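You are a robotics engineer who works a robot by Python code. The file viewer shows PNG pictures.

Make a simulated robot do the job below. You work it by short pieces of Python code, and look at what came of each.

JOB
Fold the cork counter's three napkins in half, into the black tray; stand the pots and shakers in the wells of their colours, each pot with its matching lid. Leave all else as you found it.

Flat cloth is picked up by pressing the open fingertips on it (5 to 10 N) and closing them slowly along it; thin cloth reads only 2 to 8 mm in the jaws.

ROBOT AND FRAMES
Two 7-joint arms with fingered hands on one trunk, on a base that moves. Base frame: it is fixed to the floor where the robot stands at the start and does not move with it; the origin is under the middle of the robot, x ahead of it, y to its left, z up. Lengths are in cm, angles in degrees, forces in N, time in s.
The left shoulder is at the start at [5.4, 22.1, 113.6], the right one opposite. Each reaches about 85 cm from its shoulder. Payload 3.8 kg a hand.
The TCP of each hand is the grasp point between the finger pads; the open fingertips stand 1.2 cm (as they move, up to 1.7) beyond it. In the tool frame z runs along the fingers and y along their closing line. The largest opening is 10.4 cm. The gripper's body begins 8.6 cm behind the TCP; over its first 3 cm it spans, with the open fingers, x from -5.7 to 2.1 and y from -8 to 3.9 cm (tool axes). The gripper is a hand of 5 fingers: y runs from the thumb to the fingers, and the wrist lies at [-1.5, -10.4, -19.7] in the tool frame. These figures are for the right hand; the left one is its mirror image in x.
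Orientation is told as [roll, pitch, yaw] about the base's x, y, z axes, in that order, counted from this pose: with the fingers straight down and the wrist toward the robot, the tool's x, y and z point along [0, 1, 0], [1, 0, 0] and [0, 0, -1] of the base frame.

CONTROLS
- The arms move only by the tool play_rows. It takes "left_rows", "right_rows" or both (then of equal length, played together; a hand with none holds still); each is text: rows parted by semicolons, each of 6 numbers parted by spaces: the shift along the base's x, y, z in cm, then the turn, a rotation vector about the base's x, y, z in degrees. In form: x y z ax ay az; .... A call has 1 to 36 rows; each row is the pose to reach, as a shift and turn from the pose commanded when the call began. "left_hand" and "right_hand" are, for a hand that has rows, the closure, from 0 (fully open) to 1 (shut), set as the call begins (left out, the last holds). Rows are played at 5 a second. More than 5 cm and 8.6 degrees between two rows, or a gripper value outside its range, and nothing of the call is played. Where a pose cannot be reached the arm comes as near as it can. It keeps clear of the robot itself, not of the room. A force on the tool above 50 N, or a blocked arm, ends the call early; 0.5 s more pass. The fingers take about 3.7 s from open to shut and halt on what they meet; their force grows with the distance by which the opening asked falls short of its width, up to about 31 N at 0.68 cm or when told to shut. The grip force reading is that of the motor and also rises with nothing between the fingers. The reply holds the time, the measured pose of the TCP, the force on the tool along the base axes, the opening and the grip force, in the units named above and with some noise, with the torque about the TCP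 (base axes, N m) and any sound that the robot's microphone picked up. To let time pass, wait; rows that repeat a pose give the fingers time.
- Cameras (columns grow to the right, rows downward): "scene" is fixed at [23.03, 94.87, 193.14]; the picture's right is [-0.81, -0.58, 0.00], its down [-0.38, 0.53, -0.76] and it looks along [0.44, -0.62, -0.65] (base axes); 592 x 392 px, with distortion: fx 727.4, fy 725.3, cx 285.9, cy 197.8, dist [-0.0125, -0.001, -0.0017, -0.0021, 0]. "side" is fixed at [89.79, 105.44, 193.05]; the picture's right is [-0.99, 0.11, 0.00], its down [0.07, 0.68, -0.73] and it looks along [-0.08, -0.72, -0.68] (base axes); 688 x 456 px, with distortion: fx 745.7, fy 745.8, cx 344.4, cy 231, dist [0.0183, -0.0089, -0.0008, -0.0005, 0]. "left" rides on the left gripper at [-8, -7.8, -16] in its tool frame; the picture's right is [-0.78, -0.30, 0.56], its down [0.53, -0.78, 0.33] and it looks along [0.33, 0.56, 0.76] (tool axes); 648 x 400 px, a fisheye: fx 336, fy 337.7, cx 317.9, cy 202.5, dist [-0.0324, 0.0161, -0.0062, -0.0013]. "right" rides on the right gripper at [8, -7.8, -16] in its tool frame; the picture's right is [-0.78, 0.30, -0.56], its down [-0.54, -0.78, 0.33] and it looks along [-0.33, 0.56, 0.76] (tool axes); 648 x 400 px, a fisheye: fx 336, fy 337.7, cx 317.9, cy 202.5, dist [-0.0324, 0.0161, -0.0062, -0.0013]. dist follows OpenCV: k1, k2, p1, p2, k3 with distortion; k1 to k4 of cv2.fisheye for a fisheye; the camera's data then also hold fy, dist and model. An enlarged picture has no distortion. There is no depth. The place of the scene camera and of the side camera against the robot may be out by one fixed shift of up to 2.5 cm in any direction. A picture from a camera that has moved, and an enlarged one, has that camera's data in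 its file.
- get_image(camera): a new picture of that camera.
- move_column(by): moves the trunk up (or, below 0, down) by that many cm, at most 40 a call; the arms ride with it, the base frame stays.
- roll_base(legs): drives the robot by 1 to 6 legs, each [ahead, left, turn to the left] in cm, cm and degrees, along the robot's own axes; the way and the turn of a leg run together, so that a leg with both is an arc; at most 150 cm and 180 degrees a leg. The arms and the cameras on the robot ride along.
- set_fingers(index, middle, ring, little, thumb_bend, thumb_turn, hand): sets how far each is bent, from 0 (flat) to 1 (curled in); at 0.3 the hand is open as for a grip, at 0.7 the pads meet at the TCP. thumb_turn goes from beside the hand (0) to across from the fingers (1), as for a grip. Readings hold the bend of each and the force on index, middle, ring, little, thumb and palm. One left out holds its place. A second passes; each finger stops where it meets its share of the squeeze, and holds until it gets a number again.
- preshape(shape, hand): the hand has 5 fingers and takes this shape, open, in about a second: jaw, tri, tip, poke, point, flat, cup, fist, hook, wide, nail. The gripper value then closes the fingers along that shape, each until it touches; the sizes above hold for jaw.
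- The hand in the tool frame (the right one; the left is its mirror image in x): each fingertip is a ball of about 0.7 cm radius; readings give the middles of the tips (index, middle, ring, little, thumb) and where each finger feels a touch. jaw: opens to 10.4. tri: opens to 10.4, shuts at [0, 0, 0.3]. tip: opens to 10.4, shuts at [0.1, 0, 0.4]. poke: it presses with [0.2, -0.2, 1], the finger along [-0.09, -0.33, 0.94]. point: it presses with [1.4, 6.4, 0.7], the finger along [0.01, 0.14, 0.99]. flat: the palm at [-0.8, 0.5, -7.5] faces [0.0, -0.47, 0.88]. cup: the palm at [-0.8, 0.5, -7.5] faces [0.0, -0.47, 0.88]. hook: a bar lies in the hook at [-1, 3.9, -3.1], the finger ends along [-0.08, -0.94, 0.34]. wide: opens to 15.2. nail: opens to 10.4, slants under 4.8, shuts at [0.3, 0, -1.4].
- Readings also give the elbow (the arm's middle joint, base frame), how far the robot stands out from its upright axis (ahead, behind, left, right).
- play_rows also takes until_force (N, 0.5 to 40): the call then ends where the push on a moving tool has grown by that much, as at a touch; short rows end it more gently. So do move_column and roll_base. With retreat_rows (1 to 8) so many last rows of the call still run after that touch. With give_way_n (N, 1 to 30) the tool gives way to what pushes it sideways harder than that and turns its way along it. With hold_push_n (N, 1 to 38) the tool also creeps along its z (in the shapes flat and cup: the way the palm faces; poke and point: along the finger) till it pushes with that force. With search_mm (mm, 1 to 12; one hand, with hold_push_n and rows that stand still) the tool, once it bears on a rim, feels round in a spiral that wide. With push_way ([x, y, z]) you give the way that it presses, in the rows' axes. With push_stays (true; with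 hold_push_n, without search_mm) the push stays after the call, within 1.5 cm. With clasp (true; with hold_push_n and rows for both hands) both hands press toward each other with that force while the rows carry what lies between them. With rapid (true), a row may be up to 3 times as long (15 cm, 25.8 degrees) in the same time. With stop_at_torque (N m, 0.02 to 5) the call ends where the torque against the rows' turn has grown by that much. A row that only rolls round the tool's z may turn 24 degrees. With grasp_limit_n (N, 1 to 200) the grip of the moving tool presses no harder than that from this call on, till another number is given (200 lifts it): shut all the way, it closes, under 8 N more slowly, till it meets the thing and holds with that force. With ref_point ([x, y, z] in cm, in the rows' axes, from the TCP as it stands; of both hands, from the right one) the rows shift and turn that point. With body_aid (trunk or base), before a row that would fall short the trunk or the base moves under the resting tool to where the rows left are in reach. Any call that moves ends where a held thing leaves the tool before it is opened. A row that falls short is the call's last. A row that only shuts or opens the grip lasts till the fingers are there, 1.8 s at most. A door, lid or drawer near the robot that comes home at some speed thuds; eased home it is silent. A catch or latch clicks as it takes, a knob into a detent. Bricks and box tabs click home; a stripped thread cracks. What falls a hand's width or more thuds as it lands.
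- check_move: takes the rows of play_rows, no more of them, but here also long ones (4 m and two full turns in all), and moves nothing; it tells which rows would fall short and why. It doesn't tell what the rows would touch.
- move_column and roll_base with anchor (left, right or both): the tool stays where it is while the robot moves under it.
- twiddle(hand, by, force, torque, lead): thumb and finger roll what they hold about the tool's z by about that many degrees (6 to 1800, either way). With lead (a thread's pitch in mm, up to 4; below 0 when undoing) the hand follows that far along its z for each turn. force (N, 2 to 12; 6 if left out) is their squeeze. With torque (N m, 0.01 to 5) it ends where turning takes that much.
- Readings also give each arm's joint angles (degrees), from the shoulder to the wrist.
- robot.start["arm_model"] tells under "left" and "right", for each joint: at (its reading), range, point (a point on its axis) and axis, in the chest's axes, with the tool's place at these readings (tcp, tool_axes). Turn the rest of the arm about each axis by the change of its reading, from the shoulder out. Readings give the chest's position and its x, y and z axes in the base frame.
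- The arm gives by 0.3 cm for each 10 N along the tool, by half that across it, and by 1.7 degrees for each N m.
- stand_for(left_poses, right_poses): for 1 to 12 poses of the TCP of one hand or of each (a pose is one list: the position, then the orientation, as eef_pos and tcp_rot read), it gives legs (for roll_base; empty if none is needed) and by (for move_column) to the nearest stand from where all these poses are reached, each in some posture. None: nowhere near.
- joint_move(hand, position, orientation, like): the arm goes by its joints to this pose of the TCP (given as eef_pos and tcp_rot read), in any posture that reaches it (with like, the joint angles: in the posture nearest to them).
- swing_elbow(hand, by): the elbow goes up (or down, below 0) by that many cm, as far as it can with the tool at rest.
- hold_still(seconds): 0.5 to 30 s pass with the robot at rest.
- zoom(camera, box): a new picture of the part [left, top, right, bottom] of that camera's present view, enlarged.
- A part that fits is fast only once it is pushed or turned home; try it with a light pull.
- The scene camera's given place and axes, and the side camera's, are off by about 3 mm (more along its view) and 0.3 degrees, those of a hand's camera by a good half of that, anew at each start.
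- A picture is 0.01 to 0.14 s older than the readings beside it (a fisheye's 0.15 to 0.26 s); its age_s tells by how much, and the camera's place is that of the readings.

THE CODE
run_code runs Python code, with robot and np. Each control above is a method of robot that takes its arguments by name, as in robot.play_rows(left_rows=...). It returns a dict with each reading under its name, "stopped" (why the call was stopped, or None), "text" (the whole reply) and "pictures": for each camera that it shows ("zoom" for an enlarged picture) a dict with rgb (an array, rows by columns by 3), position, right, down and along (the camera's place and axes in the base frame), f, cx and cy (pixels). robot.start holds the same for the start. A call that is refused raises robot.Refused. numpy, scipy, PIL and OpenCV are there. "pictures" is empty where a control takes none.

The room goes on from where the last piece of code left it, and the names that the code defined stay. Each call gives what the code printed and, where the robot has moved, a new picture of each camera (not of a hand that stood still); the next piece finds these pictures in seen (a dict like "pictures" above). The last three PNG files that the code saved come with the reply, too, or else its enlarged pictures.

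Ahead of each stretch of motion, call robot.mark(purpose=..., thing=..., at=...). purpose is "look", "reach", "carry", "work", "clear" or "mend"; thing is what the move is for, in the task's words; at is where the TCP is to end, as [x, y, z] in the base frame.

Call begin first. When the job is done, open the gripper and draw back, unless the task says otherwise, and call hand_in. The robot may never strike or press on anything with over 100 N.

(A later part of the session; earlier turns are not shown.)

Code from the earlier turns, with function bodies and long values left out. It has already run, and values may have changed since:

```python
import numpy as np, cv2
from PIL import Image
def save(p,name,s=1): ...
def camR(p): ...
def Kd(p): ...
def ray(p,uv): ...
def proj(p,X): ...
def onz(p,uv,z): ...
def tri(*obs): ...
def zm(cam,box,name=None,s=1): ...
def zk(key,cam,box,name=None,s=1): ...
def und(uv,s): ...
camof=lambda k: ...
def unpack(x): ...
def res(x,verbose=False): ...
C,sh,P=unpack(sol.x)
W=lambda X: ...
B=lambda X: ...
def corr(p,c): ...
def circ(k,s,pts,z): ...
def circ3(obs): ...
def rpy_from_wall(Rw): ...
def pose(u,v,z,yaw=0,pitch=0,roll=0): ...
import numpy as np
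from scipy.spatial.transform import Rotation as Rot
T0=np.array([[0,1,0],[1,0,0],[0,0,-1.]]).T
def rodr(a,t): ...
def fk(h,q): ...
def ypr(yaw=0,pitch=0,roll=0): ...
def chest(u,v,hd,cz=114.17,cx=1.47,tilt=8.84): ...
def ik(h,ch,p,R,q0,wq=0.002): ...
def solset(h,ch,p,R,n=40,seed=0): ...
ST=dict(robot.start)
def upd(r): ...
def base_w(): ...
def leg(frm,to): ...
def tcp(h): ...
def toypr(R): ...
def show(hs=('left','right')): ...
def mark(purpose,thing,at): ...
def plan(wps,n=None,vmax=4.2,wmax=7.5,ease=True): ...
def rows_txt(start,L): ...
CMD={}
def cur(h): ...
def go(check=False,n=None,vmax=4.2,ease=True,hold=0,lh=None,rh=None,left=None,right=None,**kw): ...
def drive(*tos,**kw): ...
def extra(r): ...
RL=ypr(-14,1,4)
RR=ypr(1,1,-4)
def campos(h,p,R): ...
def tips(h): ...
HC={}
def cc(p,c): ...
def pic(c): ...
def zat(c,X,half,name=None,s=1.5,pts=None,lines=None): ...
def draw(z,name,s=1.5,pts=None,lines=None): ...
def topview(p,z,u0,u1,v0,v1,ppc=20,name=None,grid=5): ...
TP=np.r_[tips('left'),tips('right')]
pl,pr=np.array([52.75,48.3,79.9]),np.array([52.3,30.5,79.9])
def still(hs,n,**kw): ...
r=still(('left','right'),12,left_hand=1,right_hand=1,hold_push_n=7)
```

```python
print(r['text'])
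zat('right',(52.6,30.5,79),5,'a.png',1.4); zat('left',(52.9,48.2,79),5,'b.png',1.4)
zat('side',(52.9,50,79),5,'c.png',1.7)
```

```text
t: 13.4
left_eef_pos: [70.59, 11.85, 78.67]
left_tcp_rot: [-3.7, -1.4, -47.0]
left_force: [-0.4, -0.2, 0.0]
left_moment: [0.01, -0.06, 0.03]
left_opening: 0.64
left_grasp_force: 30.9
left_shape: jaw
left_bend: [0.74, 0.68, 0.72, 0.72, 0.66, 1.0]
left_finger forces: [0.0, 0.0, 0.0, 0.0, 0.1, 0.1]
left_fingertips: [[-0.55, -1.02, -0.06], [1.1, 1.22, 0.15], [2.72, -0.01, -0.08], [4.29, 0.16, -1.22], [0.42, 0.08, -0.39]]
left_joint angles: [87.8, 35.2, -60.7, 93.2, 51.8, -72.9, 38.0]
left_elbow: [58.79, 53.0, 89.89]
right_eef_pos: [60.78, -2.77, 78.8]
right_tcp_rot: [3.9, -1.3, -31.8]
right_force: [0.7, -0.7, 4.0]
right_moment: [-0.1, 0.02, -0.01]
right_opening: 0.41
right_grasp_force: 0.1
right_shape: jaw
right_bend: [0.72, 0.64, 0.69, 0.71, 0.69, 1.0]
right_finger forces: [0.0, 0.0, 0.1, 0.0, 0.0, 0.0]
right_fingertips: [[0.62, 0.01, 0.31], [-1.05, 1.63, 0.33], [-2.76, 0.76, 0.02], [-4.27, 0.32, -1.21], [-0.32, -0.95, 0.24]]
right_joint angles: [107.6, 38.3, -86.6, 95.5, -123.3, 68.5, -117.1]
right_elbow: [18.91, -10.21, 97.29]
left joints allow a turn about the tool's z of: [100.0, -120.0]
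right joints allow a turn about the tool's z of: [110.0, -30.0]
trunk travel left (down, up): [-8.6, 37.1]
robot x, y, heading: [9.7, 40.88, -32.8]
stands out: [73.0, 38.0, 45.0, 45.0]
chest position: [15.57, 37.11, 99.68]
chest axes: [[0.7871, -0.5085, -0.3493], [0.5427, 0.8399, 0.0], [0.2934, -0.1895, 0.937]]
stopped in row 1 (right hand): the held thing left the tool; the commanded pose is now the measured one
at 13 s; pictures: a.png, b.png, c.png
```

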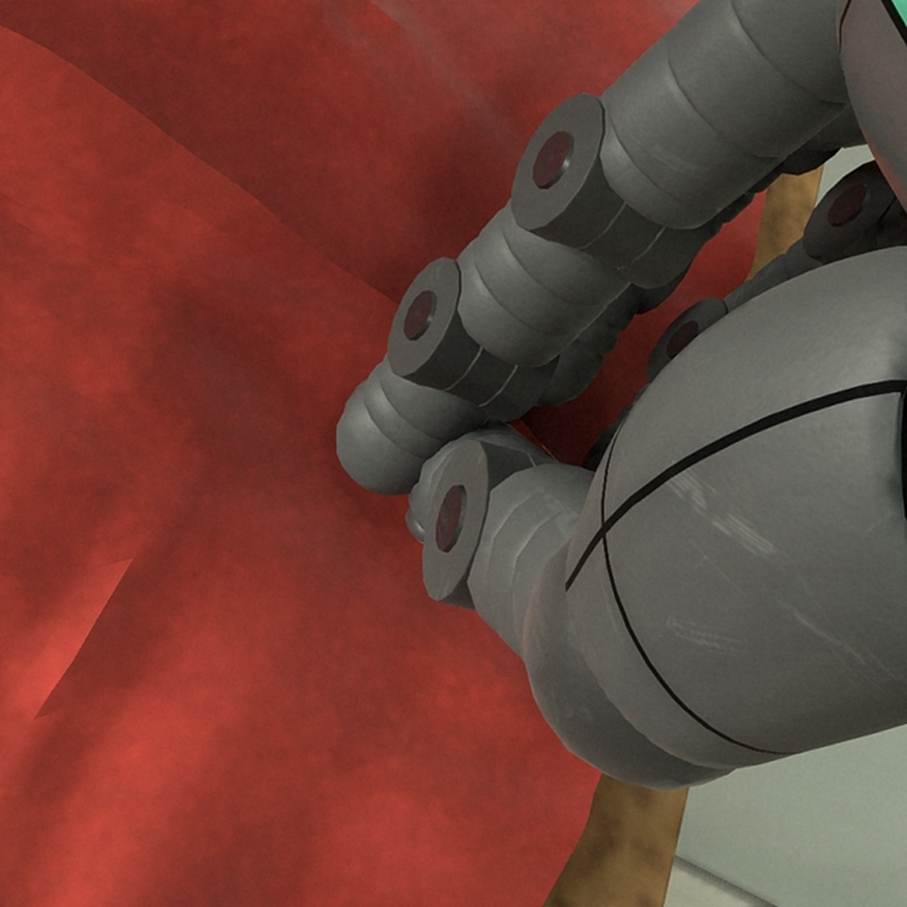

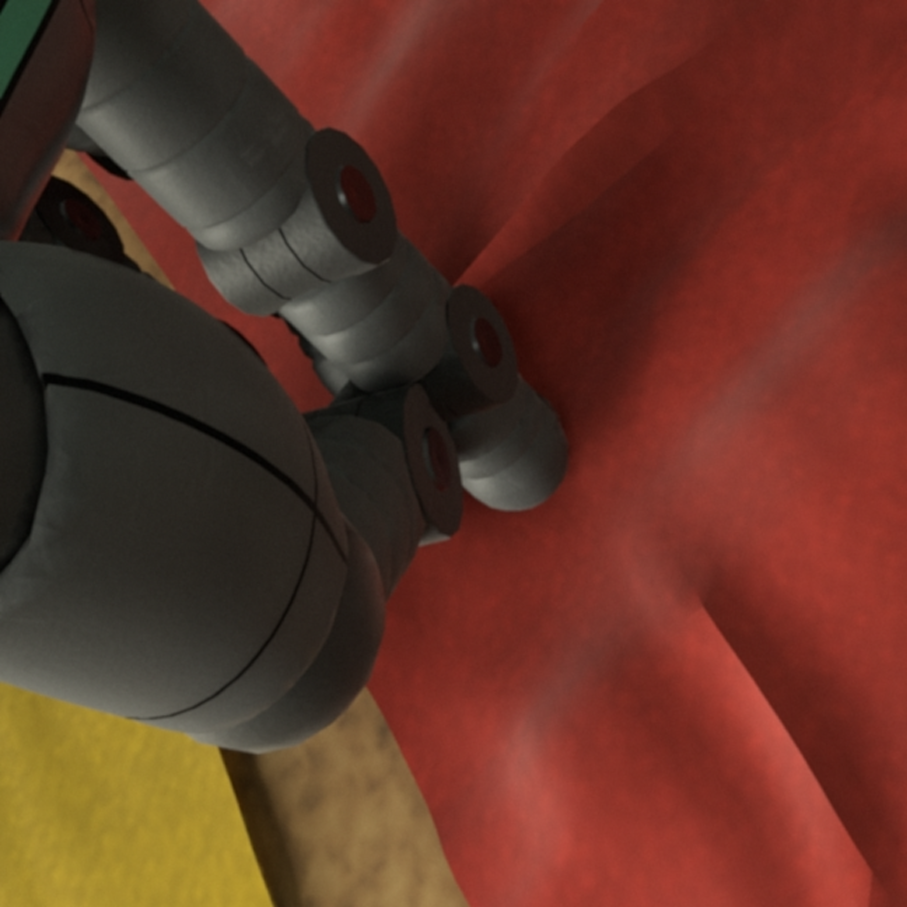

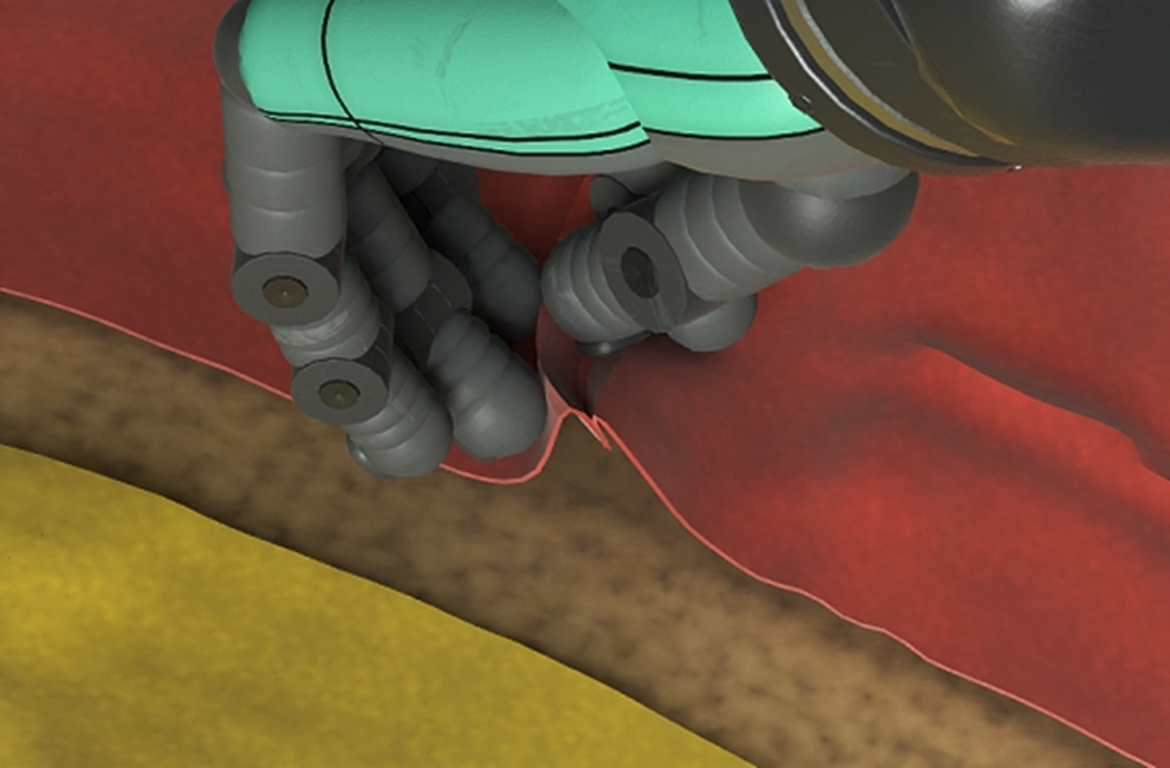

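```python
zat('left',(52.6,30.5,79),6,'a.png',1.4); zat('right',(52.9,48.2,79),6,'b.png',1.4)
Image.fromarray(np.hstack([topview(pic(h),78.1,36,70,23,57,18) for h in('scene','right')])).save('c.png')
```

```text
at 13 s; pictures: a.png, b.png, c.png
```

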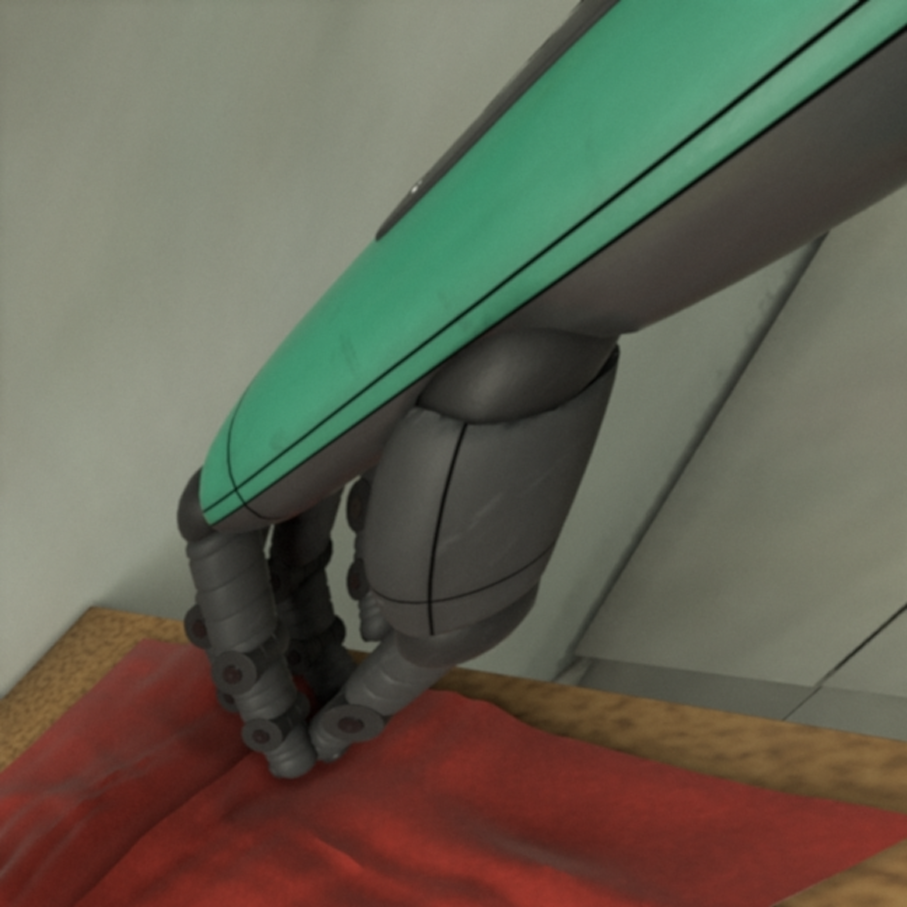

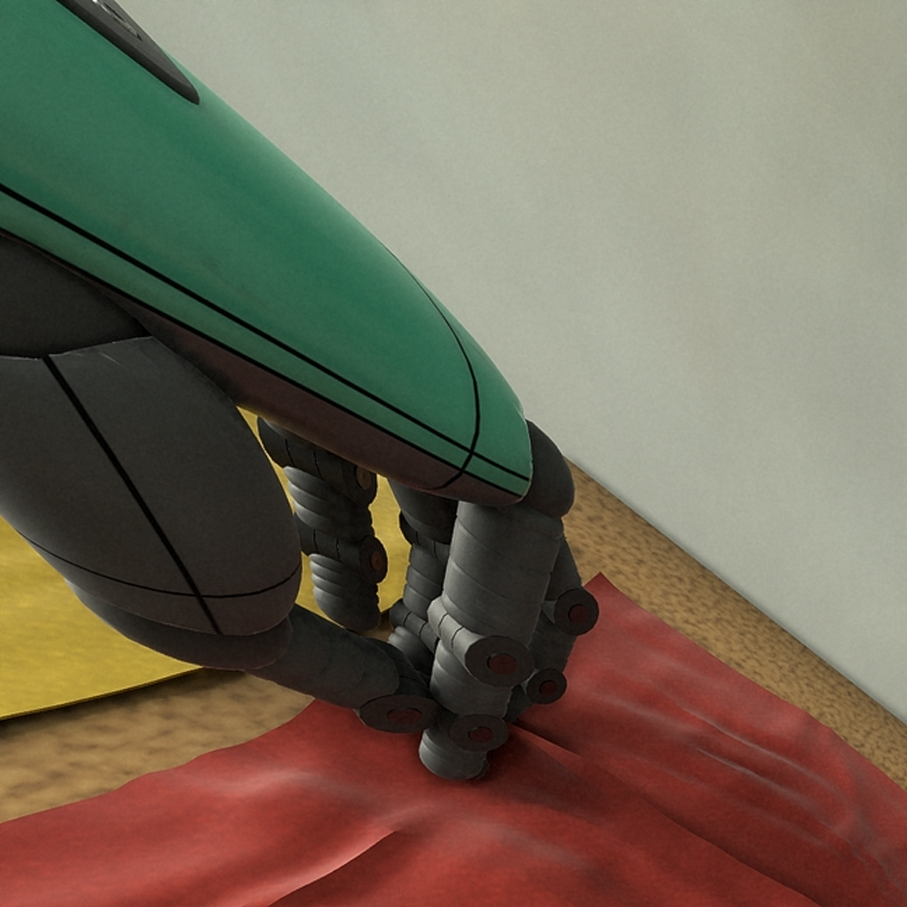

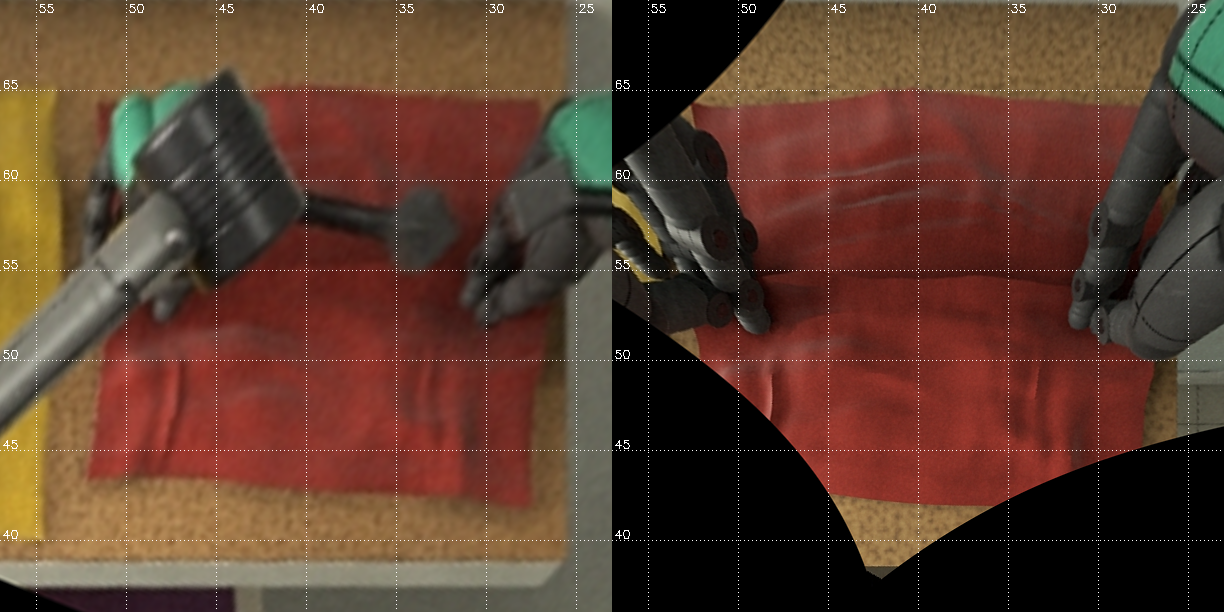

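```python
mark('work','red napkin',(52.6,30.5,78.8))
r=still(('right',),4,right_hand=1); show(('right',)); extra(r)
print(ST['left_fingertips'],ST['right_fingertips'])
zat('right',(52.6,30.5,79),5,'a.png',1.2); zat('side',(52.6,30.5,79),5,'b.png',1.5)
```

```text
t 14.7 stopped None base [-13.96  39.63  -0.05] chest [-7.02 39.64 99.69] tilt 20.4
right p [52.54 30.64 78.9 ] ypr [ 1.   1.3 -4. ] F [-1.42  1.47  5.1 ] open 0.0 gf 31.1 ff [0.1, 0.0, 0.1, 0.0, 0.0, 0.0] 
    elbow [21.43  1.64 97.29] q [107.6, 38.3, -86.6, 95.5, -123.3, 68.5, -117.1]
  >> right joints allow a turn about the tool's z of: [110.0, -30.0]
[[-0.55, -1.02, -0.06], [1.1, 1.22, 0.15], [2.56, -0.39, -0.22], [4.29, 0.16, -1.22], [0.42, 0.08, -0.39]] [[0.58, -0.35, 0.17], [-1.22, 1.22, 0.46], [-2.73, 0.14, -0.19], [-4.33, 0.05, -1.18], [-0.43, 0.33, 0.09]]
at 15 s; pictures: scene, right, side, a.png, b.png
```

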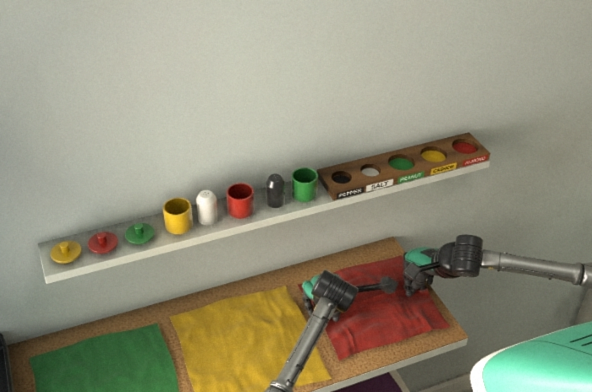

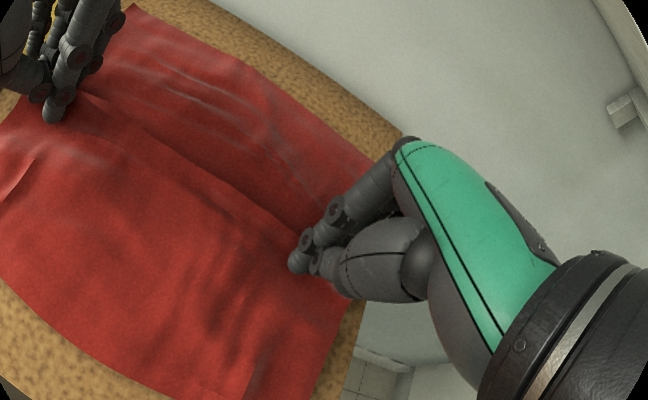

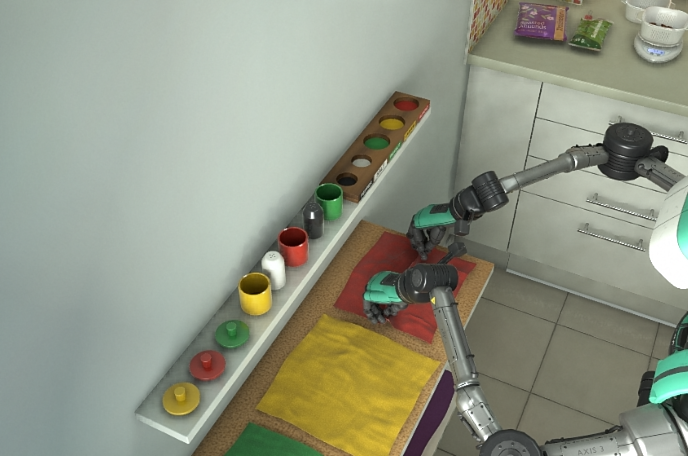

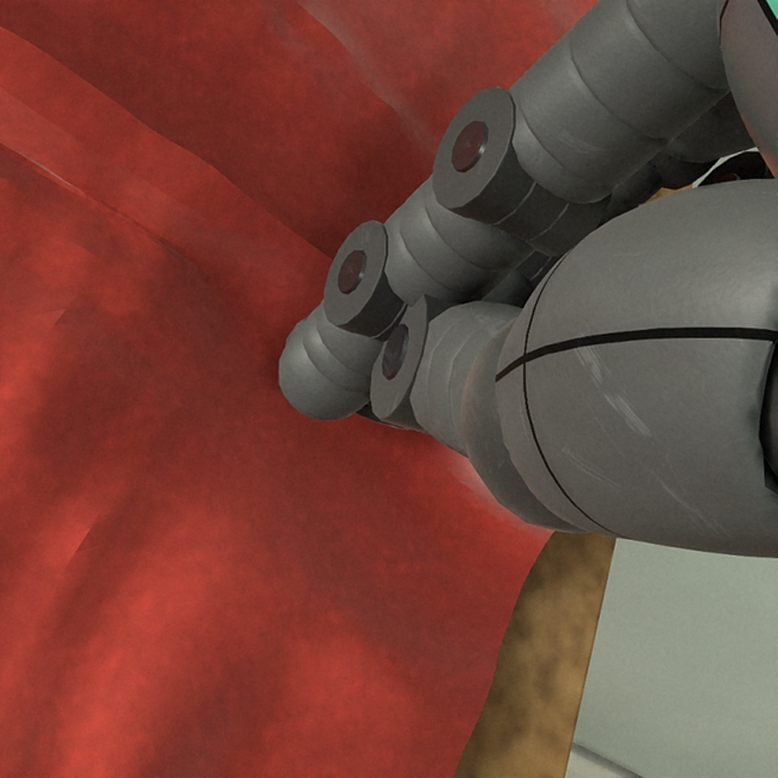

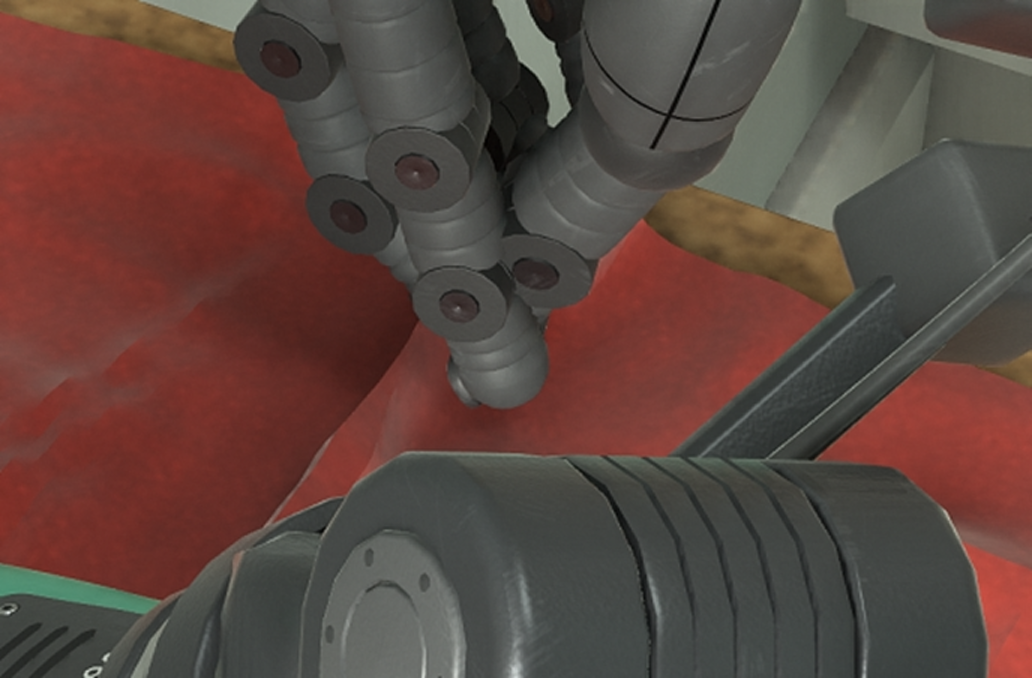

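```python
mark('work','red napkin',(52.6,39.4,83))
CMD.clear()
pl,pr=tcp('left')[0],tcp('right')[0]
r=go(left=[(pl+[0,0,4],RL)],right=[(pr+[0,0,4],RR)],n=5); show(); extra(r)
print(ST['left_fingertips'],ST['right_fingertips'])
zat('scene',(52,39,80),13,'a.png',1.7); zat('side',(52,39,80),14,'b.png',1.5)
```

```text
t 16.3 stopped None base [-13.96  39.63  -0.05] chest [-6.94 39.63 99.68] tilt 20.5
left p [53.03 48.19 82.65] ypr [-13.7   0.9   3.7] F [-0.42 -0.27 -0.4 ] open 0.46 gf 30.7 ff [0.1, 0.0, 0.0, 0.0, 0.1, 0.1] 
    elbow [21.62 75.83 91.49] q [91.5, 34.0, -58.7, 92.4, 54.2, -77.7, 37.4]
right p [52.61 30.54 82.61] ypr [ 1.   1.1 -3.9] F [-0.24  0.56  0.  ] open 0.0 gf 30.7 ff [0.0, 0.0, 0.1, 0.1, 0.0, 0.0] 
    elbow [21.52  1.85 98.71] q [110.7, 37.9, -84.4, 94.9, -119.7, 71.9, -119.3]
  >> left joints allow a turn about the tool's z of: [100.0, -120.0]
  >> right joints allow a turn about the tool's z of: [110.0, -30.0]
[[-0.55, -1.02, -0.06], [1.1, 1.22, 0.15], [2.58, -0.26, -0.28], [4.29, 0.16, -1.22], [0.42, 0.08, -0.39]] [[0.61, -0.22, 0.23], [-1.18, 1.23, 0.57], [-2.64, -0.16, -0.15], [-4.33, 0.05, -1.18], [-0.29, 0.43, 0.14]]
at 16 s; pictures: scene, right, left, side, a.png, b.png
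```

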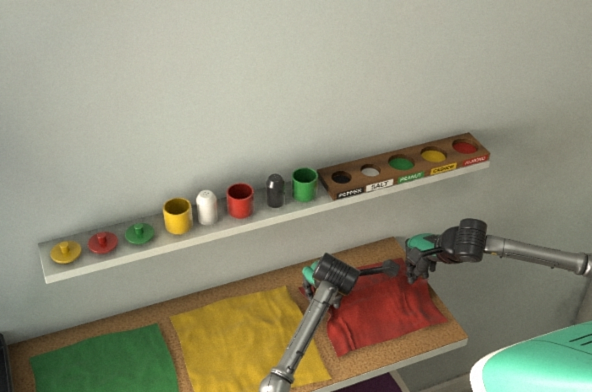

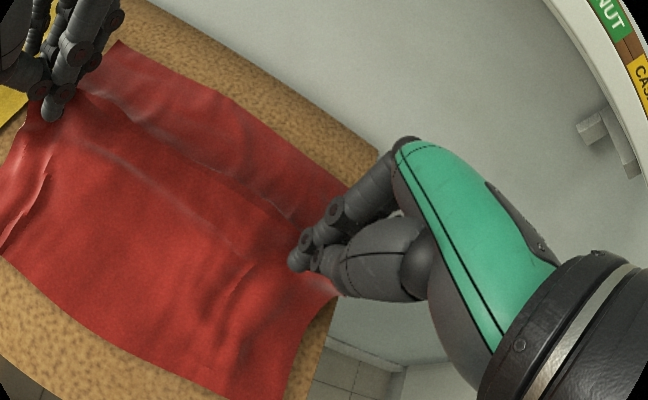

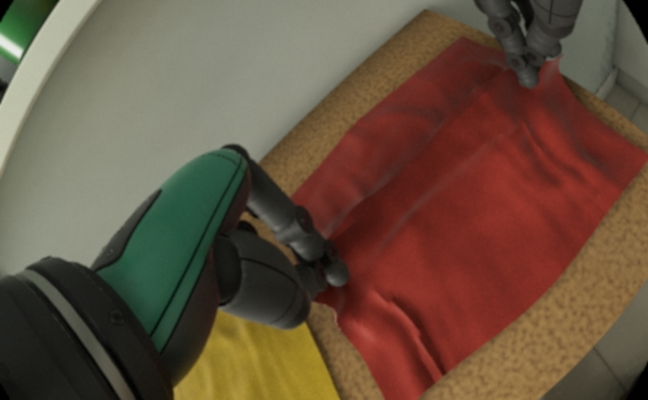

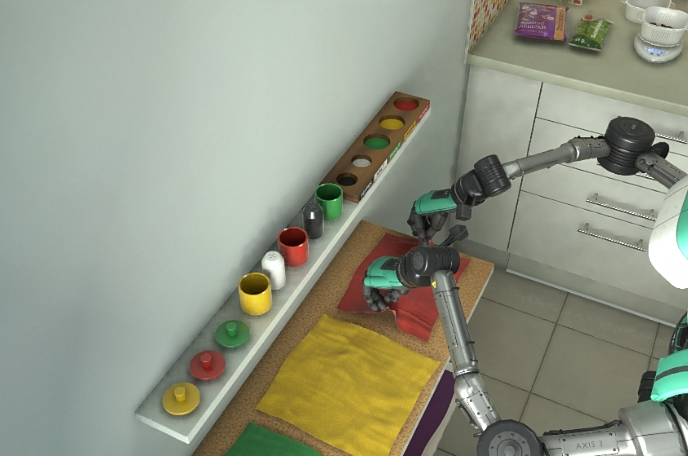

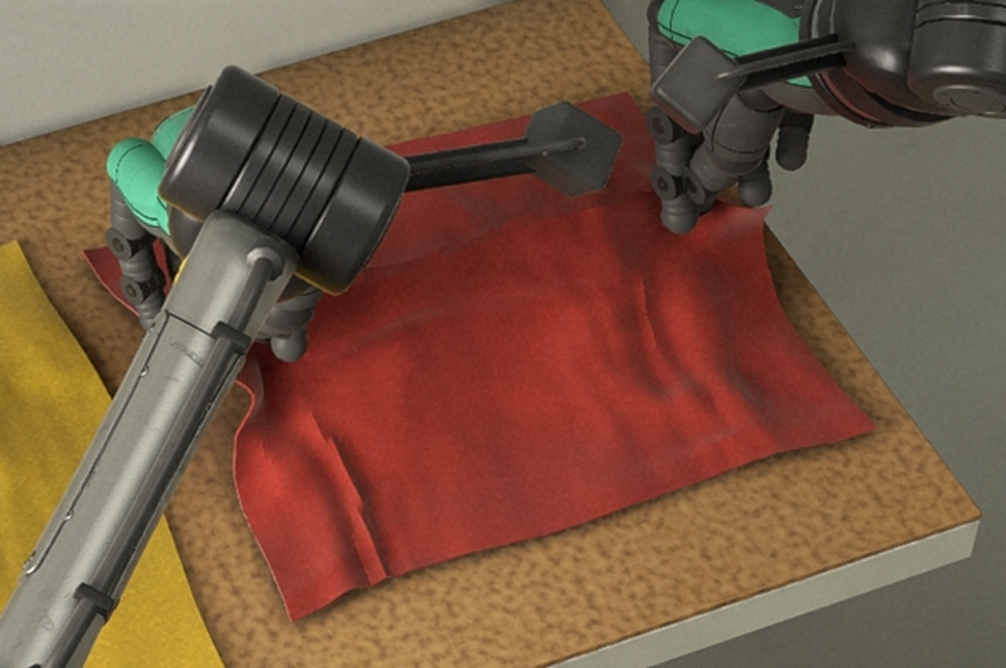

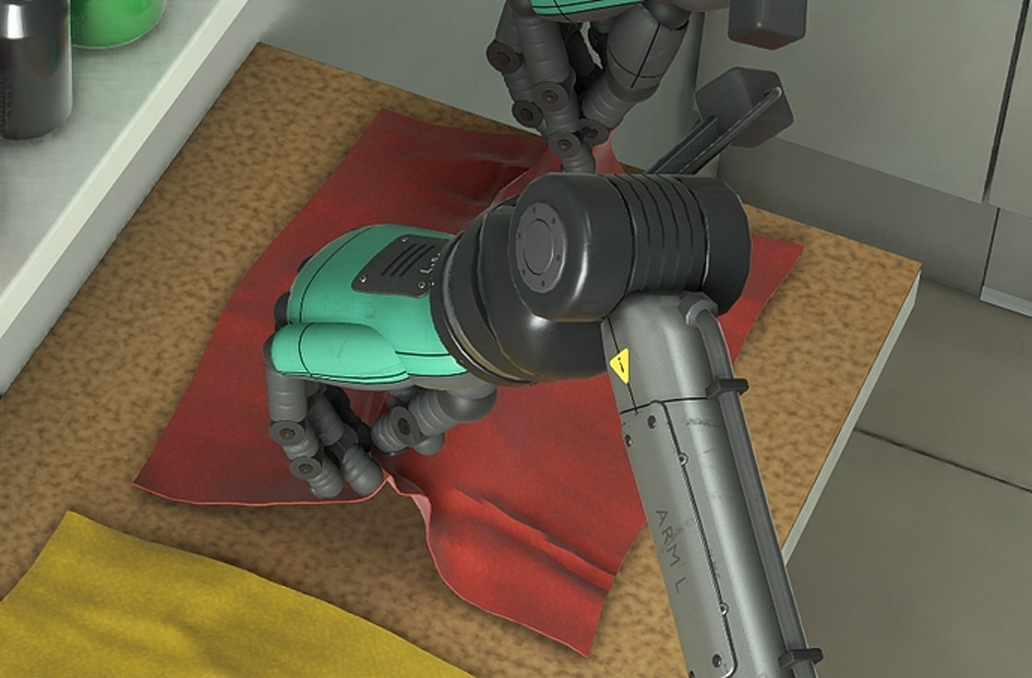

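```python
mark('work','red napkin',(51,39.4,95))
pl,pr=cur('left')[0],cur('right')[0]
r=go(left=[(pl+[-0.3,0,7],RL),(pl+[-1.5,0,12.5],RL)],right=[(pr+[-0.3,0,7],RR),(pr+[-1.5,0,12.5],RR)],n=8); show(); extra(r)
zat('scene',(52,39,88),14,'a.png',1.7); zat('side',(52,39,88),15,'b.png',1.5)
```

```text
t 18.4 stopped None base [-13.96  39.63  -0.05] chest [-6.92 39.63 99.64] tilt 20.5
left p [51.5  48.18 95.19] ypr [-13.7   1.    3.7] F [-0.09 -0.41 -0.2 ] open 0.43 gf 30.9 ff [0.1, 0.0, 0.1, 0.1, 0.1, 0.0] 
    elbow [23.25 74.39 97.2 ] q [104.5, 30.6, -53.9, 89.0, 61.7, -90.4, 36.0]
right p [51.07 30.53 95.07] ypr [ 0.9  1.1 -3.9] F [-0.19  0.47  0.2 ] open 0.0 gf 30.4 ff [0.1, 0.0, 0.1, 0.0, 0.0, 0.1] 
    elbow [ 21.58   2.7  103.58] q [121.3, 35.7, -77.4, 91.6, -109.8, 83.7, -124.6]
  >> left joints allow a turn about the tool's z of: [100.0, -110.0]
  >> right joints allow a turn about the tool's z of: [100.0, -30.0]
at 19 s; pictures: scene, right, left, side, a.png, b.png
```

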